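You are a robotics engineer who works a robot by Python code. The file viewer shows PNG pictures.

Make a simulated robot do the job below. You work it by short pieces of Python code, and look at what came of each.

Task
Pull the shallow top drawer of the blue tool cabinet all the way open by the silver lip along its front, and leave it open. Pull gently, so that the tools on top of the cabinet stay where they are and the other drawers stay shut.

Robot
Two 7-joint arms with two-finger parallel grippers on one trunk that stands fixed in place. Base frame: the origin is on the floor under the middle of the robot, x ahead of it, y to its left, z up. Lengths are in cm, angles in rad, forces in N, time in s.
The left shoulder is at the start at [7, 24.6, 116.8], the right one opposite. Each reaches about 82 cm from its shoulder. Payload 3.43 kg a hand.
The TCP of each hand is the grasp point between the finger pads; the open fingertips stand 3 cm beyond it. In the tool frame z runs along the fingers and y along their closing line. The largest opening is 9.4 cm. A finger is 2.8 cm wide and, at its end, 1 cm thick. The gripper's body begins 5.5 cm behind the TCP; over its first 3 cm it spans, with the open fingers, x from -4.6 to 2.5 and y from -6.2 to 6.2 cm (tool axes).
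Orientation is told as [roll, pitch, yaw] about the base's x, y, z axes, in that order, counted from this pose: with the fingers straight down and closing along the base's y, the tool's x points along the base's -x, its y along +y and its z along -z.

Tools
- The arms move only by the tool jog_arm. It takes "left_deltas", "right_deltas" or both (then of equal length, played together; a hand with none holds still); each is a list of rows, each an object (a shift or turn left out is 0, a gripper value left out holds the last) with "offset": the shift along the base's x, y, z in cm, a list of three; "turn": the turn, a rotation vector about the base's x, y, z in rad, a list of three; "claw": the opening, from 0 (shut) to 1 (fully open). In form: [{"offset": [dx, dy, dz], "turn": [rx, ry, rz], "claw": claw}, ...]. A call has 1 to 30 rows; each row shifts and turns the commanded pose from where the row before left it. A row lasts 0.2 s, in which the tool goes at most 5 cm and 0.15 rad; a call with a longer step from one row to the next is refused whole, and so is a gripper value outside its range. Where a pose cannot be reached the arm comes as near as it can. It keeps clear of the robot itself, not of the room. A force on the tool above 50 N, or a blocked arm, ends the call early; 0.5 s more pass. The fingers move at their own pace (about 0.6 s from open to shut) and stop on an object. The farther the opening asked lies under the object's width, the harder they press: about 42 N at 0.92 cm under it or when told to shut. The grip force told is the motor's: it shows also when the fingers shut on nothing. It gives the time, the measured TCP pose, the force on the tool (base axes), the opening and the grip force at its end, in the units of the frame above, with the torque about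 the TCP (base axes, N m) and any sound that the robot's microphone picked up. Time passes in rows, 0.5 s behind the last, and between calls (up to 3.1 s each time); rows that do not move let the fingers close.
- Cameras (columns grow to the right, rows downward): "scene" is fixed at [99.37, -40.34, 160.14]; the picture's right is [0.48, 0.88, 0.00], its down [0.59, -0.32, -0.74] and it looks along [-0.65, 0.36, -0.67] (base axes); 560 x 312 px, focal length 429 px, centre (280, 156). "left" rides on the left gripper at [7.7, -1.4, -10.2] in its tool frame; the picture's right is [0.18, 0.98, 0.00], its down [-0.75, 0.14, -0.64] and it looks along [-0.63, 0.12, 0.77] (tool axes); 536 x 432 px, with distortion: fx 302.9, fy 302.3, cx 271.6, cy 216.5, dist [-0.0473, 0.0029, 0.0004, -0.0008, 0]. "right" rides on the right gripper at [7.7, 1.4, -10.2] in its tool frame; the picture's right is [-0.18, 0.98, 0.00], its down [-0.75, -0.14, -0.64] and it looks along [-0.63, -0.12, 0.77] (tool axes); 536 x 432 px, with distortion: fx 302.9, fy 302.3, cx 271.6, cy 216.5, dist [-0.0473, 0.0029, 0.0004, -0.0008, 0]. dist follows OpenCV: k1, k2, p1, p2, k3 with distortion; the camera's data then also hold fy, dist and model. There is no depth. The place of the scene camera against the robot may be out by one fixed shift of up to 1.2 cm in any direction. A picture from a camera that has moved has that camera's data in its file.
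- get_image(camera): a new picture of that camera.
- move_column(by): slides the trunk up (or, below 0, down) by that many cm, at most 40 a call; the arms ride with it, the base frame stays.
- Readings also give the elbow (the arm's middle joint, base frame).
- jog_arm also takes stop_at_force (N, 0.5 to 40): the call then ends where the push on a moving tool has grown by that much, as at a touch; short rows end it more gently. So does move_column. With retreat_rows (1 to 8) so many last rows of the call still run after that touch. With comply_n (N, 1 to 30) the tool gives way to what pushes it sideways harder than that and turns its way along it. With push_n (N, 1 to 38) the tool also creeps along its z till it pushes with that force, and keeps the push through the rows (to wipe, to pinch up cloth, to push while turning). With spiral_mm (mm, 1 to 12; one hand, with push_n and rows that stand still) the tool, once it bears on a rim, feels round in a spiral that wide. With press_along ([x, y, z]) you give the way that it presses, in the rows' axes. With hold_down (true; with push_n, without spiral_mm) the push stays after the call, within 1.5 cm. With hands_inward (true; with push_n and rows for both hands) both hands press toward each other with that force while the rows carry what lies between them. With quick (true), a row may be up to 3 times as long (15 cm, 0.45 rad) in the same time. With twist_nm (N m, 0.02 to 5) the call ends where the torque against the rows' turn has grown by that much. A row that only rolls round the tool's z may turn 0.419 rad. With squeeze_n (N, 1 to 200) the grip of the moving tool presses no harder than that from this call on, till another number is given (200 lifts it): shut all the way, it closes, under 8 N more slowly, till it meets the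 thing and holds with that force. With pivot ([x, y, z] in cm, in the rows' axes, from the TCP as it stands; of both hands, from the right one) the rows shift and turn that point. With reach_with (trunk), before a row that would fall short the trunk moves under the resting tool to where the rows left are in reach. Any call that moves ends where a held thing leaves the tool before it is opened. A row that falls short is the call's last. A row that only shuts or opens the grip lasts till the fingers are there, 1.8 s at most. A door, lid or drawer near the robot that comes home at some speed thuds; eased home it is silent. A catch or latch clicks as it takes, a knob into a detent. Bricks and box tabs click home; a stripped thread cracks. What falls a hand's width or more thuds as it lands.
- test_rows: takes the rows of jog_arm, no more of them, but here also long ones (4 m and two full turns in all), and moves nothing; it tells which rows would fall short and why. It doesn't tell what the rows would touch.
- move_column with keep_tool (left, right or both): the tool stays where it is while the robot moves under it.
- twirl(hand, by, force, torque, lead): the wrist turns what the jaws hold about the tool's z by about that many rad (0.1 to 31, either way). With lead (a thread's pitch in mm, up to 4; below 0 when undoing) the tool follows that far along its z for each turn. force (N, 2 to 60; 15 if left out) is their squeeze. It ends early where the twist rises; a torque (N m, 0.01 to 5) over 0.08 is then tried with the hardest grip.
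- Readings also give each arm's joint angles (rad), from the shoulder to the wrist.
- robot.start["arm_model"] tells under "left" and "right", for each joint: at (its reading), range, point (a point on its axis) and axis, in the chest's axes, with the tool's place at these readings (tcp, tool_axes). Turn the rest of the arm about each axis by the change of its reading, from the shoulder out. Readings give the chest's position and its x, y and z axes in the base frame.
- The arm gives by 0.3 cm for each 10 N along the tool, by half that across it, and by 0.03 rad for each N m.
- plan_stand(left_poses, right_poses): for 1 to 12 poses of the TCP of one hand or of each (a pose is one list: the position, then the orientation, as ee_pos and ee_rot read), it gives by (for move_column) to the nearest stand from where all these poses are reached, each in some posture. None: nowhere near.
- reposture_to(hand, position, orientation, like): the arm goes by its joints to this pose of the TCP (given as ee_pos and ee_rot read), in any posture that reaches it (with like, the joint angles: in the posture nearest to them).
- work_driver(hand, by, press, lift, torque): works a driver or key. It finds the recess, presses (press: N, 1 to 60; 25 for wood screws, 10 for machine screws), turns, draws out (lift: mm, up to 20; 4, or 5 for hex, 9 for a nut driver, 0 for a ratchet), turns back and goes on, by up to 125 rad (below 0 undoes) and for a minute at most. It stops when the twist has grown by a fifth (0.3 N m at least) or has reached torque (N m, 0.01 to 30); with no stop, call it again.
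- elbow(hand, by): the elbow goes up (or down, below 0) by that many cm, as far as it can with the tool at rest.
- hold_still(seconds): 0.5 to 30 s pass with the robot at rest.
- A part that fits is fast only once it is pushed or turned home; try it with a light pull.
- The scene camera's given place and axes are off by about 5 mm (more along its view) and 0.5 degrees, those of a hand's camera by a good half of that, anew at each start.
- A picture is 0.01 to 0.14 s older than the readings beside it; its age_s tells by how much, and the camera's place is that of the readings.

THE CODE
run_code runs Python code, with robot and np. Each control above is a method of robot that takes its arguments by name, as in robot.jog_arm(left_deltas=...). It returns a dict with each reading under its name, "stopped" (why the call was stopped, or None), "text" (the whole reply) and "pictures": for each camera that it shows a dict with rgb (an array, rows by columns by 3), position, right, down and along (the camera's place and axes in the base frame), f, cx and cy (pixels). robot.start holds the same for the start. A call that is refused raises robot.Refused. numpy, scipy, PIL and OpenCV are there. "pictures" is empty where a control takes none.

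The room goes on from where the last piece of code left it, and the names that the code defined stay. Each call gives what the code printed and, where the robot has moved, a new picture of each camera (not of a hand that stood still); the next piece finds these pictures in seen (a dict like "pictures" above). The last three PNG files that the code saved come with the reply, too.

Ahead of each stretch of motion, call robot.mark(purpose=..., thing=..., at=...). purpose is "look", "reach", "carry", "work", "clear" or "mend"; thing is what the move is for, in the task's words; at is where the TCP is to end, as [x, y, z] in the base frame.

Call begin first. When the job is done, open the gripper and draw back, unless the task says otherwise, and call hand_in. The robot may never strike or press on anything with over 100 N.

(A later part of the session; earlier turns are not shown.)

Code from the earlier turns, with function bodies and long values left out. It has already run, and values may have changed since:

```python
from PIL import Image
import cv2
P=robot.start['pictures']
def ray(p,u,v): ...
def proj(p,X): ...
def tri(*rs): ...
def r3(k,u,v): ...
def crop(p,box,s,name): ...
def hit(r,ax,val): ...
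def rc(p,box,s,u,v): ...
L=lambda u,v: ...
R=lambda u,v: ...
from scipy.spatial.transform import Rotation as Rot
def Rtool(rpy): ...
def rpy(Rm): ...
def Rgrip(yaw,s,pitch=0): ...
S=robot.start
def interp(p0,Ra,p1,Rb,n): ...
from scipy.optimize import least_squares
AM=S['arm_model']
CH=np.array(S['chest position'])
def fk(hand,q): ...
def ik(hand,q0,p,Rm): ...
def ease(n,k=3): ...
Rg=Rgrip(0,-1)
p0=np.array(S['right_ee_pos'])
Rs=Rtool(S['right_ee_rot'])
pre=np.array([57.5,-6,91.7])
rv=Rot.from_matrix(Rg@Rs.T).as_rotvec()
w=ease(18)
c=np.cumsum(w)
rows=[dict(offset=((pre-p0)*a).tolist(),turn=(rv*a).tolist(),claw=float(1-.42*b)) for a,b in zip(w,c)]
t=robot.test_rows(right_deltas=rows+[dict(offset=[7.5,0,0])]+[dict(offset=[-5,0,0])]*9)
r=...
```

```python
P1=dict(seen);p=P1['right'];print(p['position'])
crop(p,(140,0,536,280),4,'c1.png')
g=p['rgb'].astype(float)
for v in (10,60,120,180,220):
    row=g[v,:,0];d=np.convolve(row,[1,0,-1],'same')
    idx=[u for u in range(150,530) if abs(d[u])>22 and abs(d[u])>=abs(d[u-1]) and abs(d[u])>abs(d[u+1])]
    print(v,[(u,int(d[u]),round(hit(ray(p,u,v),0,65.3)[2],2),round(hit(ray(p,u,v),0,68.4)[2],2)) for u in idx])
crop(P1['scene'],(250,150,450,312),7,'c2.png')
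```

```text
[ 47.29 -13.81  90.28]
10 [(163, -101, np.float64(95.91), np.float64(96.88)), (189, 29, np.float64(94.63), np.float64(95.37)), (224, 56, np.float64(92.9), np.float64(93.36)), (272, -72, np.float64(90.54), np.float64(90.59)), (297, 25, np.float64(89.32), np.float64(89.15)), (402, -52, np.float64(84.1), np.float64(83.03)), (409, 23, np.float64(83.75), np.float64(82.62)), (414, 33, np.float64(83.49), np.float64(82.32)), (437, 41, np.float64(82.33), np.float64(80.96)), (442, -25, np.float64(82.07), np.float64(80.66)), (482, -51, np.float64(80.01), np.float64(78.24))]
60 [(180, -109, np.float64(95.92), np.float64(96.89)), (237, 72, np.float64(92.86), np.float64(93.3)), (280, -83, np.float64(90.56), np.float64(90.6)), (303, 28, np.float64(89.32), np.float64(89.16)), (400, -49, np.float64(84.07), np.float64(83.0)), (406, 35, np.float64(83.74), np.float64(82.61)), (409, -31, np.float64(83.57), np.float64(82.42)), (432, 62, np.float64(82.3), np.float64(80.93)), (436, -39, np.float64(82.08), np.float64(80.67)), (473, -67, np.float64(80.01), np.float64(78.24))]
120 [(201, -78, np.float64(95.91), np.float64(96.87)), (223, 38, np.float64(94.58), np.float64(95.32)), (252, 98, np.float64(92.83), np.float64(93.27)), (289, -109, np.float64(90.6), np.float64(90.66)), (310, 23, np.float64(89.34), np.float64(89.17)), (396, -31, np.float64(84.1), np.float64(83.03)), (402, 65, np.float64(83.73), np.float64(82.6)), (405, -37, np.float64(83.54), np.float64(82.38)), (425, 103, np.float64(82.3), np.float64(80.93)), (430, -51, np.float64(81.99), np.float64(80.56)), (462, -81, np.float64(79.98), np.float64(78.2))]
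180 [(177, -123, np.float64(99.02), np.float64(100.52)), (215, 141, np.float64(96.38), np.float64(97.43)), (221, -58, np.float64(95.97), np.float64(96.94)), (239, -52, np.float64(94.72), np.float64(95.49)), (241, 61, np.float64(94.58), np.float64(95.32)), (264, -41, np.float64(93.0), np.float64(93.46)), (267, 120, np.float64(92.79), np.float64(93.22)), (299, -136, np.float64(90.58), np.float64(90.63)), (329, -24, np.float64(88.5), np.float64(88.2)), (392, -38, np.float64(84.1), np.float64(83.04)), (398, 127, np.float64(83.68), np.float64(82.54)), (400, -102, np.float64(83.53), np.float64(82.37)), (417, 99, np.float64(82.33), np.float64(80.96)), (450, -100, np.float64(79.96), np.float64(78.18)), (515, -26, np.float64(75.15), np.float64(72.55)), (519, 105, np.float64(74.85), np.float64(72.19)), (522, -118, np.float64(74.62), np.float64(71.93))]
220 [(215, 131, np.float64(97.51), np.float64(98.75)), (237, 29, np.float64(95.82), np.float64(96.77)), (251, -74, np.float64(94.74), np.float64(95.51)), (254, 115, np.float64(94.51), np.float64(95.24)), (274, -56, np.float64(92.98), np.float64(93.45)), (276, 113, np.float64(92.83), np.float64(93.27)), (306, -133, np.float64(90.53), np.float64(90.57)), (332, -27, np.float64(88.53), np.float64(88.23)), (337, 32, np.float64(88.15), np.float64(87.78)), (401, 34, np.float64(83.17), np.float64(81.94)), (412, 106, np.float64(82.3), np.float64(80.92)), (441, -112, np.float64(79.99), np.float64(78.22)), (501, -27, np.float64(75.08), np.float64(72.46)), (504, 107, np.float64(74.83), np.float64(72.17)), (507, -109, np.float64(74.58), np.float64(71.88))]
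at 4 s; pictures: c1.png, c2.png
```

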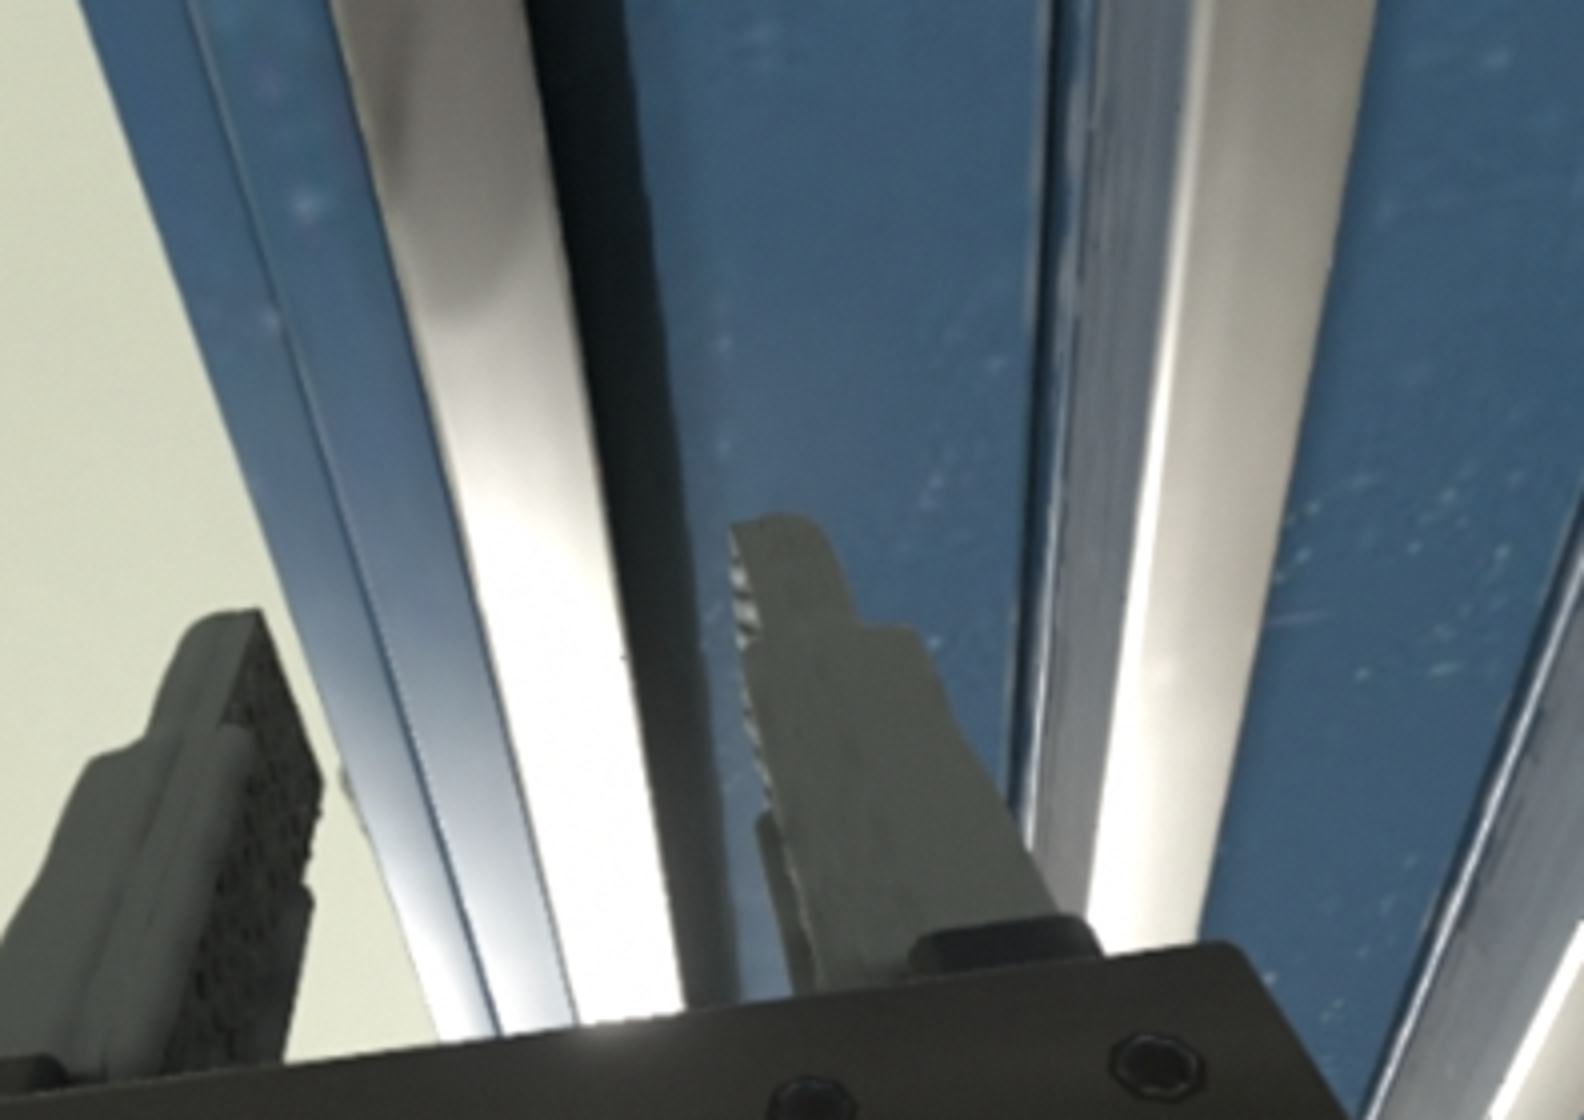

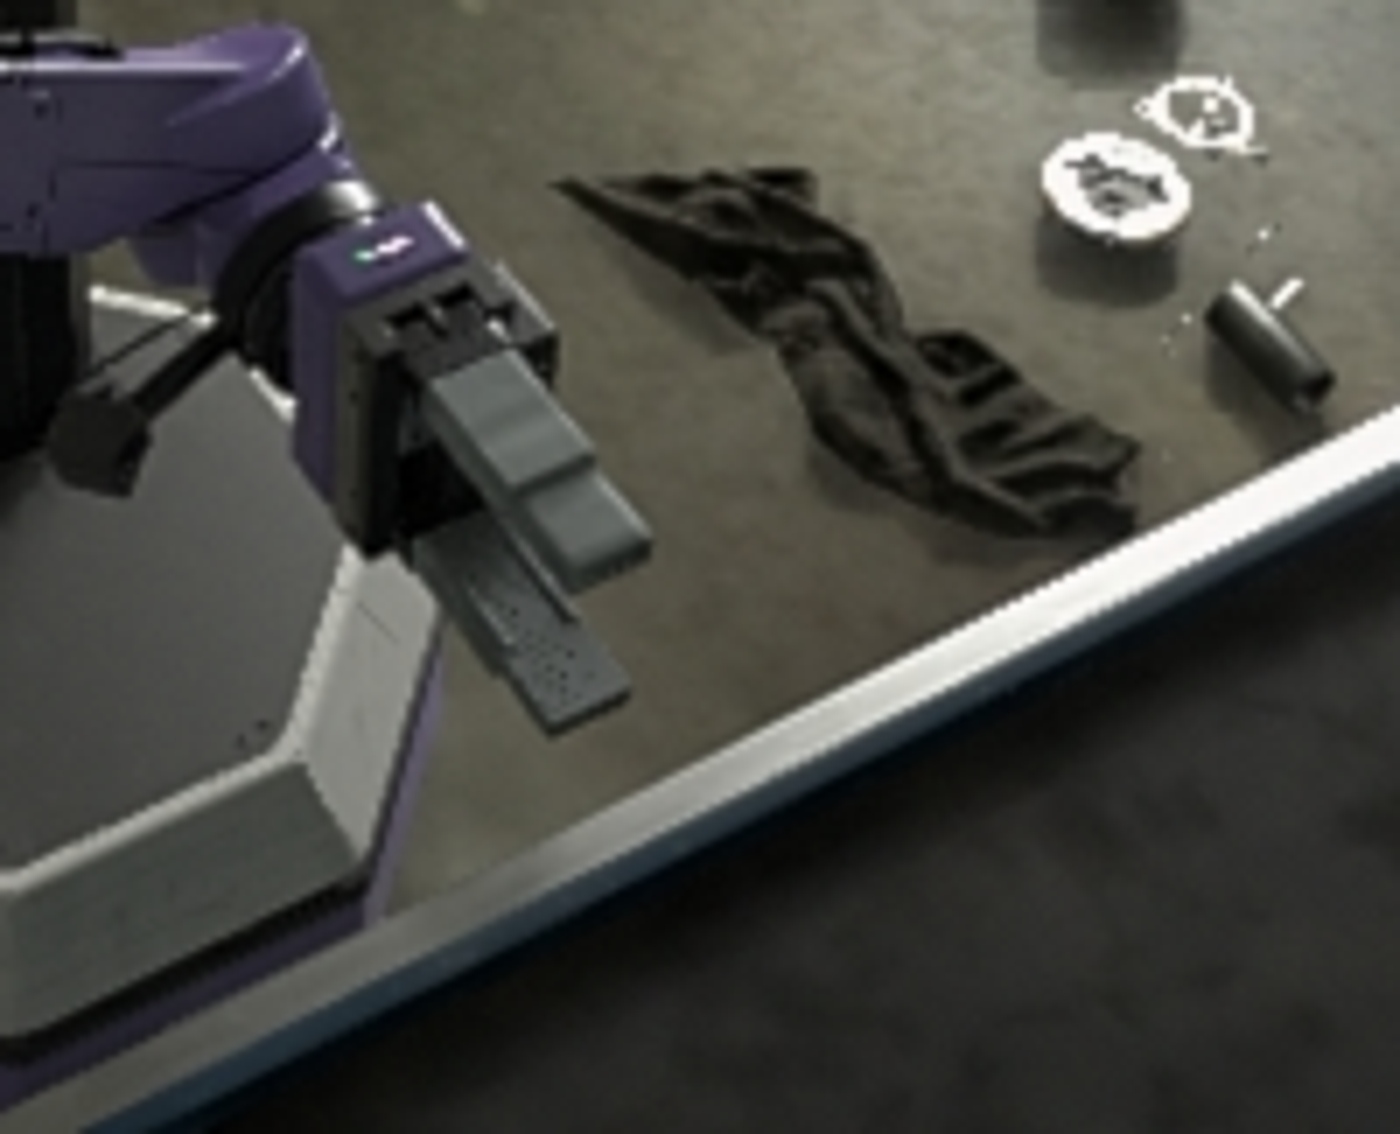

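```python
robot.mark(purpose='reach',thing='silver lip of the top drawer',at=[64.8,-6,91.7])
rows=[dict(offset=[7.3*a,0,0]) for a in ease(8,2)]
r=robot.jog_arm(right_deltas=rows,stop_at_force=6)
def show(r): print(r['stopped'],*[f"{k}={r['right_'+k]}" for k in ('ee_pos','ee_rot','wrist_force','moment','opening','grasp_force')])
show(r)
if not r['stopped']:
    r=robot.jog_arm(right_deltas=[dict(claw=0)]);print(r['text'])
```

```text
None ee_pos=[64.8, -6.1, 91.99] ee_rot=[-1.568, -0.006, 1.565] wrist_force=[-0.3, 0.1, -0.1] moment=[-0.02, 0.01, 0.02] opening=5.63 grasp_force=0.0
clock: 8.3
left_ee_pos: [47.21, 13.16, 116.87]
left_ee_rot: [-0.001, 0.002, 0.001]
left_wrist_force: [0.4, -1.1, -1.2]
left_mean force: [0.16, -0.03, -0.33]
left_moment: [0.03, 0.04, 0.0]
left_opening: 9.42
left_grasp_force: 0.1
left_joint angles: [2.873, 0.113, 0.412, 1.695, 0.208, -1.48, 0.873]
left_elbow: [17.23, 26.5, 143.87]
right_ee_pos: [64.72, -6.2, 91.57]
right_ee_rot: [-1.567, -0.002, 1.564]
right_wrist_force: [-1.8, 0.3, -1.1]
right_mean force: [-0.62, 0.56, -1.53]
right_moment: [-0.12, -0.08, 0.0]
right_opening: 2.37
right_grasp_force: 42.6
right_joint angles: [0.939, 0.428, 1.644, 1.503, -1.047, 1.339, 3.012]
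right_elbow: [29.32, -34.01, 100.85]
right joints allow a turn about the tool's z of: [0.0, -6.283]
trunk travel left (down, up): [-74.8, 9.2]
chest position: [0.1, -0.16, 116.73]
chest axes: [[1.0, 0.0, -0.0007], [0.0, 1.0, 0.0], [0.0007, 0.0, 1.0]]
at 8 s; pictures: scene, right
```

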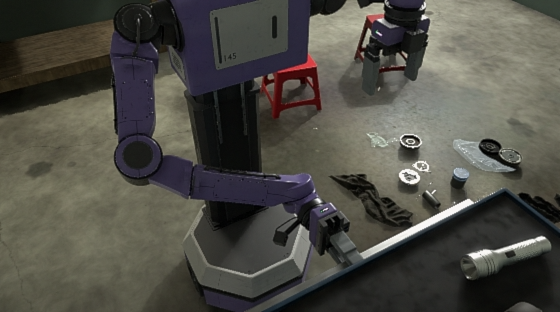

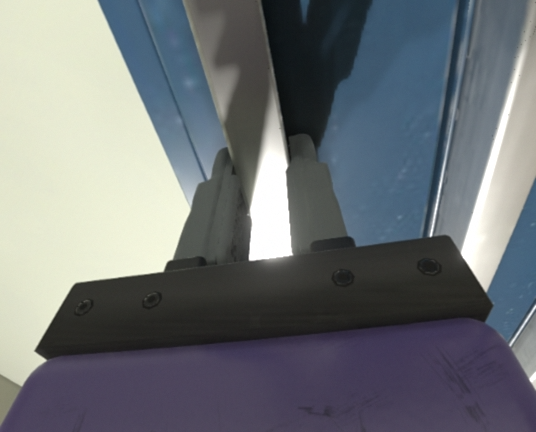

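```python
P2=dict(seen)
robot.mark(purpose='work',thing='top drawer, by its silver lip',at=[46.7,-6.1,91.7])
rows=[dict(offset=[-18*a,0,0]) for a in ease(20,3)]
r=robot.jog_arm(right_deltas=rows,stop_at_force=32,comply_n=8);print(r['text'])
```

```text
clock: 16.0
left_ee_pos: [47.3, 13.24, 116.83]
left_ee_rot: [-0.001, 0.003, 0.001]
left_wrist_force: [0.0, 0.4, 0.0]
left_moment: [0.01, -0.04, -0.06]
left_opening: 9.42
left_grasp_force: 0.1
left_joint angles: [2.871, 0.113, 0.412, 1.695, 0.208, -1.48, 0.873]
left_elbow: [17.23, 26.5, 143.87]
right_ee_pos: [47.15, -6.17, 91.53]
right_ee_rot: [-1.572, 0.0, 1.565]
right_wrist_force: [3.3, -0.7, -7.4]
right_moment: [0.05, -0.08, 0.2]
right_opening: 2.36
right_grasp_force: 42.2
right_joint angles: [0.757, 0.611, 1.508, 2.051, -1.438, 1.852, 2.686]
right_elbow: [24.18, -38.8, 98.1]
right joints allow a turn about the tool's z of: [0.349, -5.76]
trunk travel left (down, up): [-74.8, 9.2]
chest position: [0.23, 0.01, 116.78]
chest axes: [[1.0, 0.0, -0.0021], [0.0, 1.0, 0.0001], [0.0021, -0.0001, 1.0]]
at 16 s; pictures: scene, right
```

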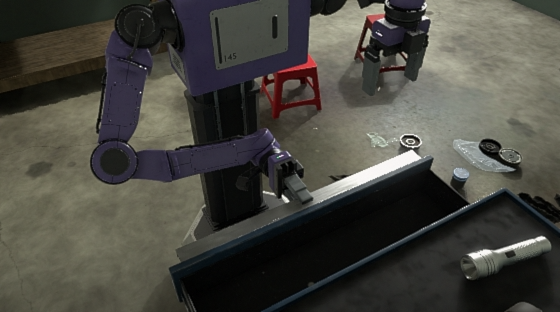

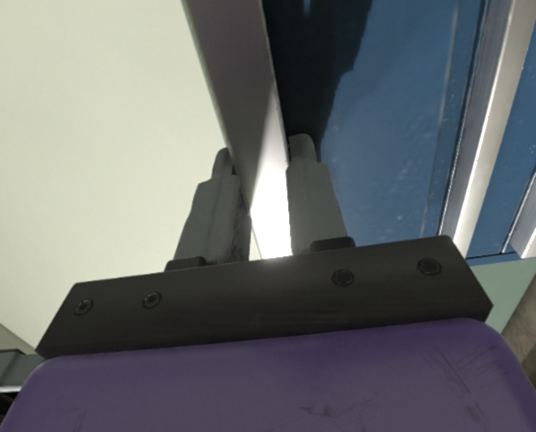

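```python
robot.mark(purpose='work',thing='top drawer, by its silver lip',at=[23.2,-6.2,91.5])
rows=[dict(offset=[-24*a,0,0]) for a in ease(28,2)]
print(robot.test_rows(right_deltas=rows)['text'])
r=robot.jog_arm(right_deltas=rows,stop_at_force=13,comply_n=8);print(r['text'])
```

```text
every row is in reach
clock: 25.1
left_ee_pos: [47.1, 13.16, 117.04]
left_ee_rot: [-0.001, 0.002, -0.001]
left_wrist_force: [-0.1, 0.3, 0.2]
left_moment: [-0.01, 0.01, 0.0]
left_opening: 9.42
left_grasp_force: 0.1
left_joint angles: [2.873, 0.113, 0.412, 1.696, 0.208, -1.478, 0.873]
left_elbow: [17.23, 26.5, 143.87]
right_ee_pos: [27.36, -6.17, 91.51]
right_ee_rot: [-1.576, 0.0, 1.569]
right_wrist_force: [4.3, -0.8, -1.4]
right_moment: [0.09, 0.06, 0.34]
right_opening: 2.36
right_grasp_force: 42.5
right_joint angles: [0.319, 0.623, 1.346, 2.293, -2.185, 2.206, 2.306]
right_elbow: [14.32, -39.21, 92.64]
right joints allow a turn about the tool's z of: [1.047, -6.283]
trunk travel left (down, up): [-74.8, 9.2]
chest position: [0.08, -0.02, 116.88]
chest axes: [[1.0, -0.0001, -0.0007], [0.0001, 1.0, 0.0001], [0.0007, -0.0001, 1.0]]
stopped in row 24 (right hand): the force on the tool changed by as much as was asked; the commanded pose now lies on the row's line, as far along as the tool got
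at 25 s; pictures: scene, right
```

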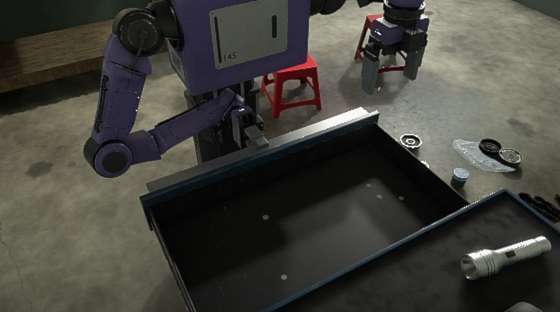

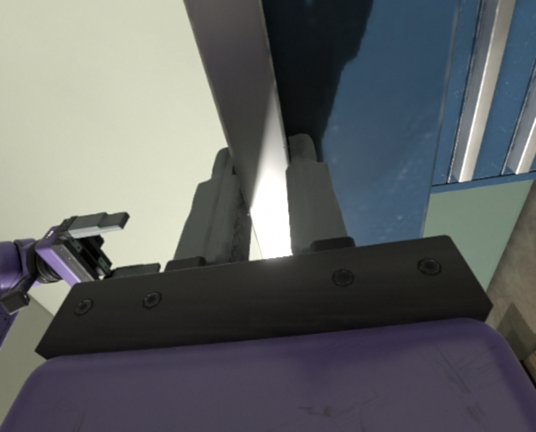

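```python
robot.mark(purpose='work',thing='top drawer, light pull against its end stop',at=[26.9,-6.2,91.5])
r=robot.jog_arm(right_deltas=[dict(offset=[-.2,0,0])]*7,stop_at_force=17);print(r['text'])
```

```text
clock: 26.7
left_ee_pos: [47.27, 13.16, 116.94]
left_ee_rot: [-0.001, 0.002, -0.001]
left_wrist_force: [0.3, -0.9, 0.5]
left_moment: [0.0, 0.0, 0.05]
left_opening: 9.42
left_grasp_force: 0.1
left_joint angles: [2.873, 0.113, 0.412, 1.696, 0.208, -1.478, 0.873]
left_elbow: [17.23, 26.5, 143.87]
right_ee_pos: [27.35, -6.17, 91.52]
right_ee_rot: [-1.576, 0.0, 1.567]
right_wrist_force: [3.4, 0.3, 0.5]
right_moment: [-0.04, 0.03, 0.02]
right_opening: 2.36
right_grasp_force: 42.0
right_joint angles: [0.318, 0.621, 1.344, 2.293, -2.192, 2.213, 2.299]
right_elbow: [14.09, -39.09, 92.72]
right joints allow a turn about the tool's z of: [1.047, -6.283]
trunk travel left (down, up): [-74.8, 9.2]
chest position: [0.03, 0.04, 116.75]
chest axes: [[1.0, -0.0002, -0.0018], [0.0002, 1.0, -0.0001], [0.0018, 0.0001, 1.0]]
stopped in row 5 (right hand): the force on the tool changed by as much as was asked; the commanded pose now lies on the row's line, as far along as the tool got
at 27 s; pictures: scene
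```

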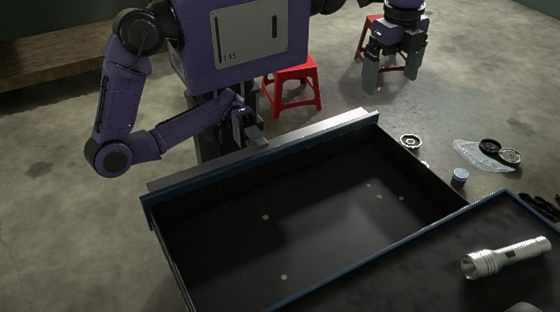

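```python
def back(dx,dy,n=9):
    w=ease(n,2);c=np.r_[0,np.cumsum(w)]
    pts=np.stack([dx*c,dy*c**2,0*c],1)
    return [dict(claw=.65)]+[dict(offset=d.tolist(),claw=.65) for d in np.diff(pts,axis=0)]
q=np.array(r['right_joint angles'])
for dx,dy in [(-8,0),(-10,-6),(-12,-8),(-13,-12),(-10,-12)]:
    print(dx,dy,robot.test_rows(right_deltas=back(dx,dy))['text'])
    qq,e=ik('right',q,np.array(r['right_ee_pos'])+[dx,dy,0],Rg);print(qq.round(2),round(e,2),fk('right',qq)[2][3:].round(0).tolist())
# column front: foot of the column at assumed heights
for z in (20,25,30): print(z,hit(r3('scene',645,680),2,z).round(1),hit(r3('scene',790,620),2,z).round(1))
```

```text
-8 0 every row is in reach
[ 0.07  0.61  1.29  2.27 -2.49  2.25  2.24] 0.0 [[8.0, -39.0, 91.0], [5.0, -28.0, 89.0], [0.0, -6.0, 92.0], [6.0, -6.0, 92.0]]
-10 -6 every row is in reach
[ 0.05  0.84  1.21  2.36 -2.61  2.29  2.34] 0.0 [[7.0, -44.0, 95.0], [4.0, -34.0, 92.0], [-2.0, -12.0, 92.0], [4.0, -12.0, 92.0]]
-12 -8 every row is in reach
[-0.    0.92  1.19  2.37 -2.71  2.32  2.37] 0.0 [[6.0, -46.0, 97.0], [2.0, -36.0, 93.0], [-4.0, -14.0, 92.0], [2.0, -14.0, 92.0]]
-13 -12 every row is in reach
[ 0.    1.07  1.14  2.4  -2.78  2.37  2.46] 0.0 [[6.0, -49.0, 101.0], [2.0, -40.0, 96.0], [-5.0, -18.0, 92.0], [1.0, -18.0, 92.0]]
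-10 -12 every row is in reach
[ 0.12  1.09  1.13  2.43 -2.65  2.31  2.5 ] 0.0 [[8.0, -49.0, 101.0], [4.0, -40.0, 96.0], [-2.0, -18.0, 92.0], [4.0, -18.0, 92.0]]
20 [-12.4 -10.   20. ] [-12.6  12.5  20. ]
25 [ -8.4 -11.1  25. ] [-8.6 10.7 25. ]
30 [ -4.4 -12.2  30. ] [-4.6  8.8 30. ]
at 27 s; pictures: scene
```

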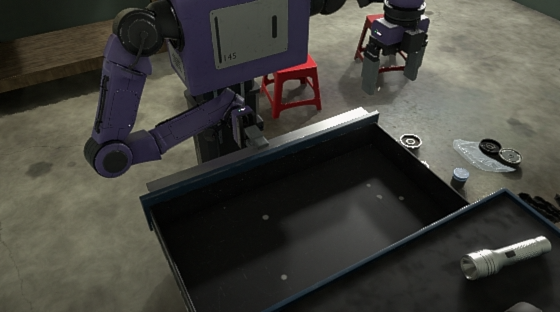

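```python
rows=back(-11,-12)
t=robot.test_rows(right_deltas=rows);print(t['text'])
if 'every row is in reach' in t['text']:
    robot.mark(purpose='clear',thing='silver lip of the top drawer',at=[16.4,-18.2,91.5])
    r=robot.jog_arm(right_deltas=rows);print(r['text'])
```

```text
every row is in reach
clock: 30.2
left_ee_pos: [47.13, 13.26, 117.07]
left_ee_rot: [-0.001, 0.002, 0.001]
left_wrist_force: [0.3, -0.3, -0.2]
left_moment: [0.01, 0.03, 0.0]
left_opening: 9.42
left_grasp_force: 0.1
left_joint angles: [2.871, 0.113, 0.41, 1.696, 0.208, -1.477, 0.873]
left_elbow: [17.14, 26.95, 143.64]
right_ee_pos: [15.89, -18.03, 91.68]
right_ee_rot: [-1.574, 0.0, 1.571]
right_wrist_force: [-0.4, -0.3, -0.5]
right_moment: [-0.01, -0.01, 0.02]
right_opening: 6.08
right_grasp_force: 0.0
right_joint angles: [0.063, 1.079, 1.129, 2.419, -2.721, 2.344, 2.47]
right_elbow: [6.75, -48.57, 100.68]
right joints allow a turn about the tool's z of: [0.698, -1.571]
trunk travel left (down, up): [-74.8, 9.2]
chest position: [-0.07, -0.06, 116.81]
chest axes: [[1.0, 0.0, -0.0001], [0.0, 1.0, 0.0002], [0.0001, -0.0002, 1.0]]
at 30 s; pictures: scene, right
```

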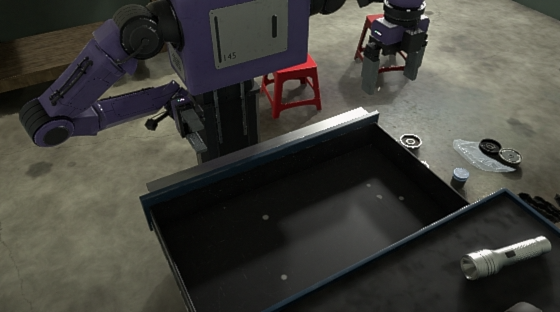

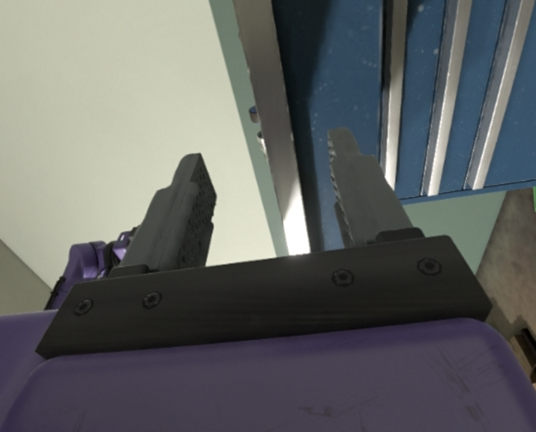

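```python
F={k:robot.get_image(camera=k)['pictures'][k] for k in ('left','scene','right')}
Image.fromarray(np.hstack([P['left']['rgb'],F['left']['rgb']])).resize((1608,648)).save('c1.png')
im=F['scene']['rgb'].copy();im=cv2.resize(im,None,fx=2,fy=2)
for u,v in proj(F['scene'],[[64.9-37.4,23.7,92.9],[64.9-37.4,-34.2,92.9]]): cv2.circle(im,(int(u*2),int(v*2)),3,(255,0,0),-1)
Image.fromarray(np.vstack([cv2.resize(P['scene']['rgb'],None,fx=2,fy=2),im])).save('c2.png')
im=cv2.resize(F['right']['rgb'],None,fx=2,fy=2)
for z in (82.3,71.6,61):
    for u,v in proj(F['right'],[[65.3,y,z] for y in np.linspace(-20,23.6,8)]): cv2.circle(im,(int(u*2),int(v*2)),2,(255,0,0),-1)
Image.fromarray(im).save('c3.png')
```

```text
at 30 s; pictures: c1.png, c2.png, c3.png
```

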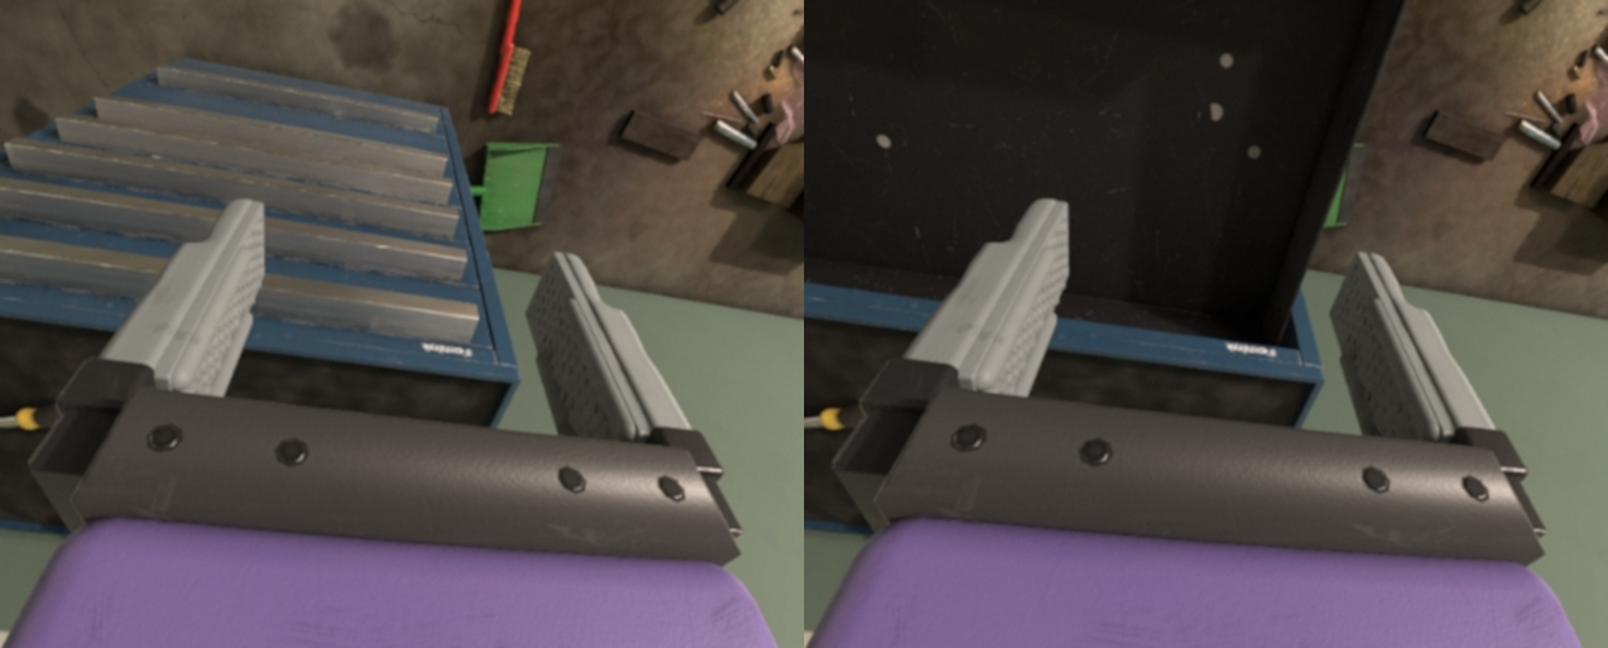

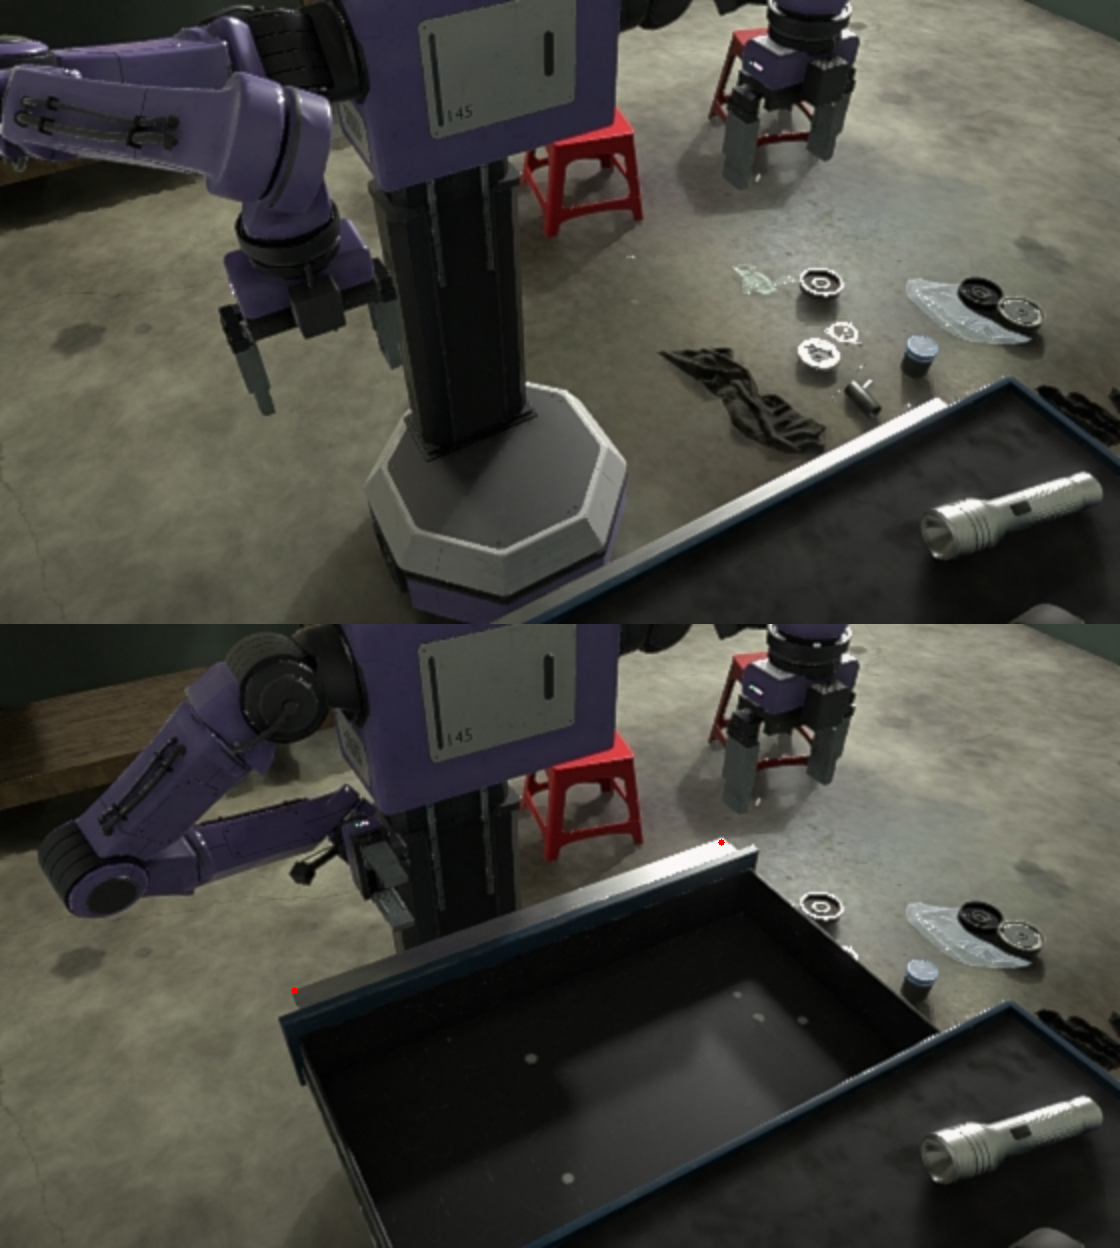

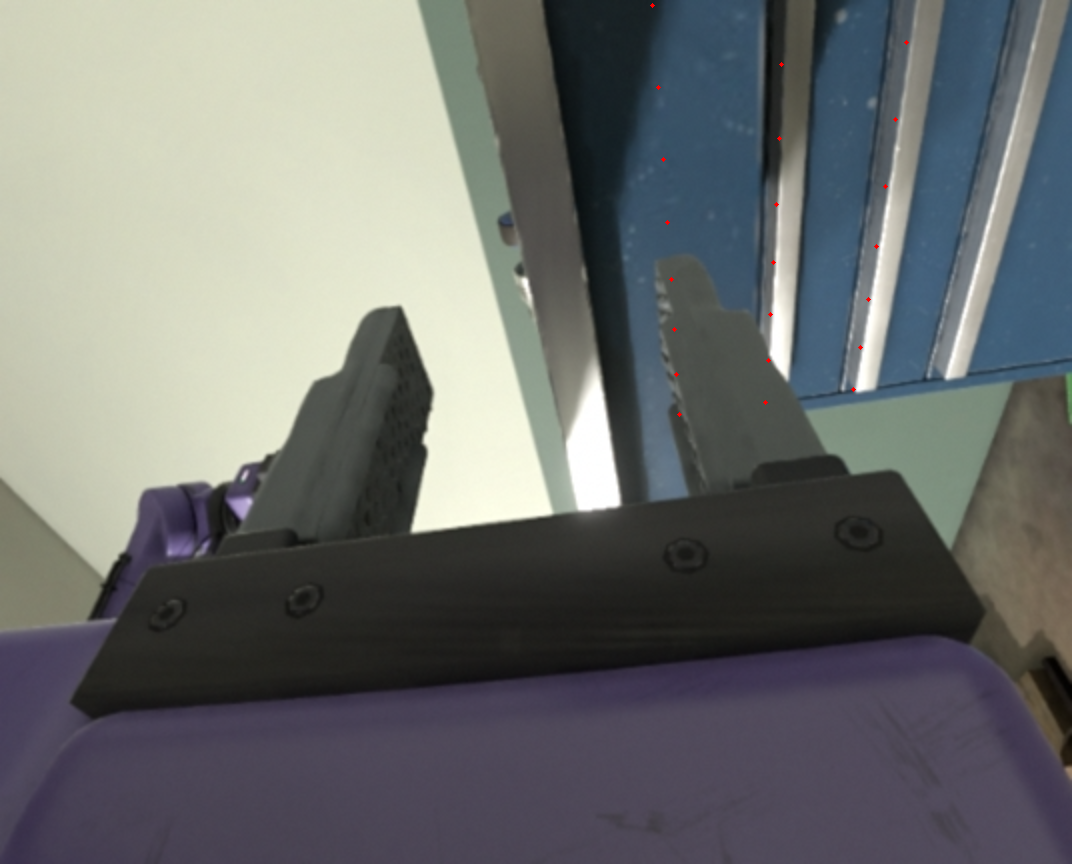

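Request:
hand_in()

```text
Handed in.
```

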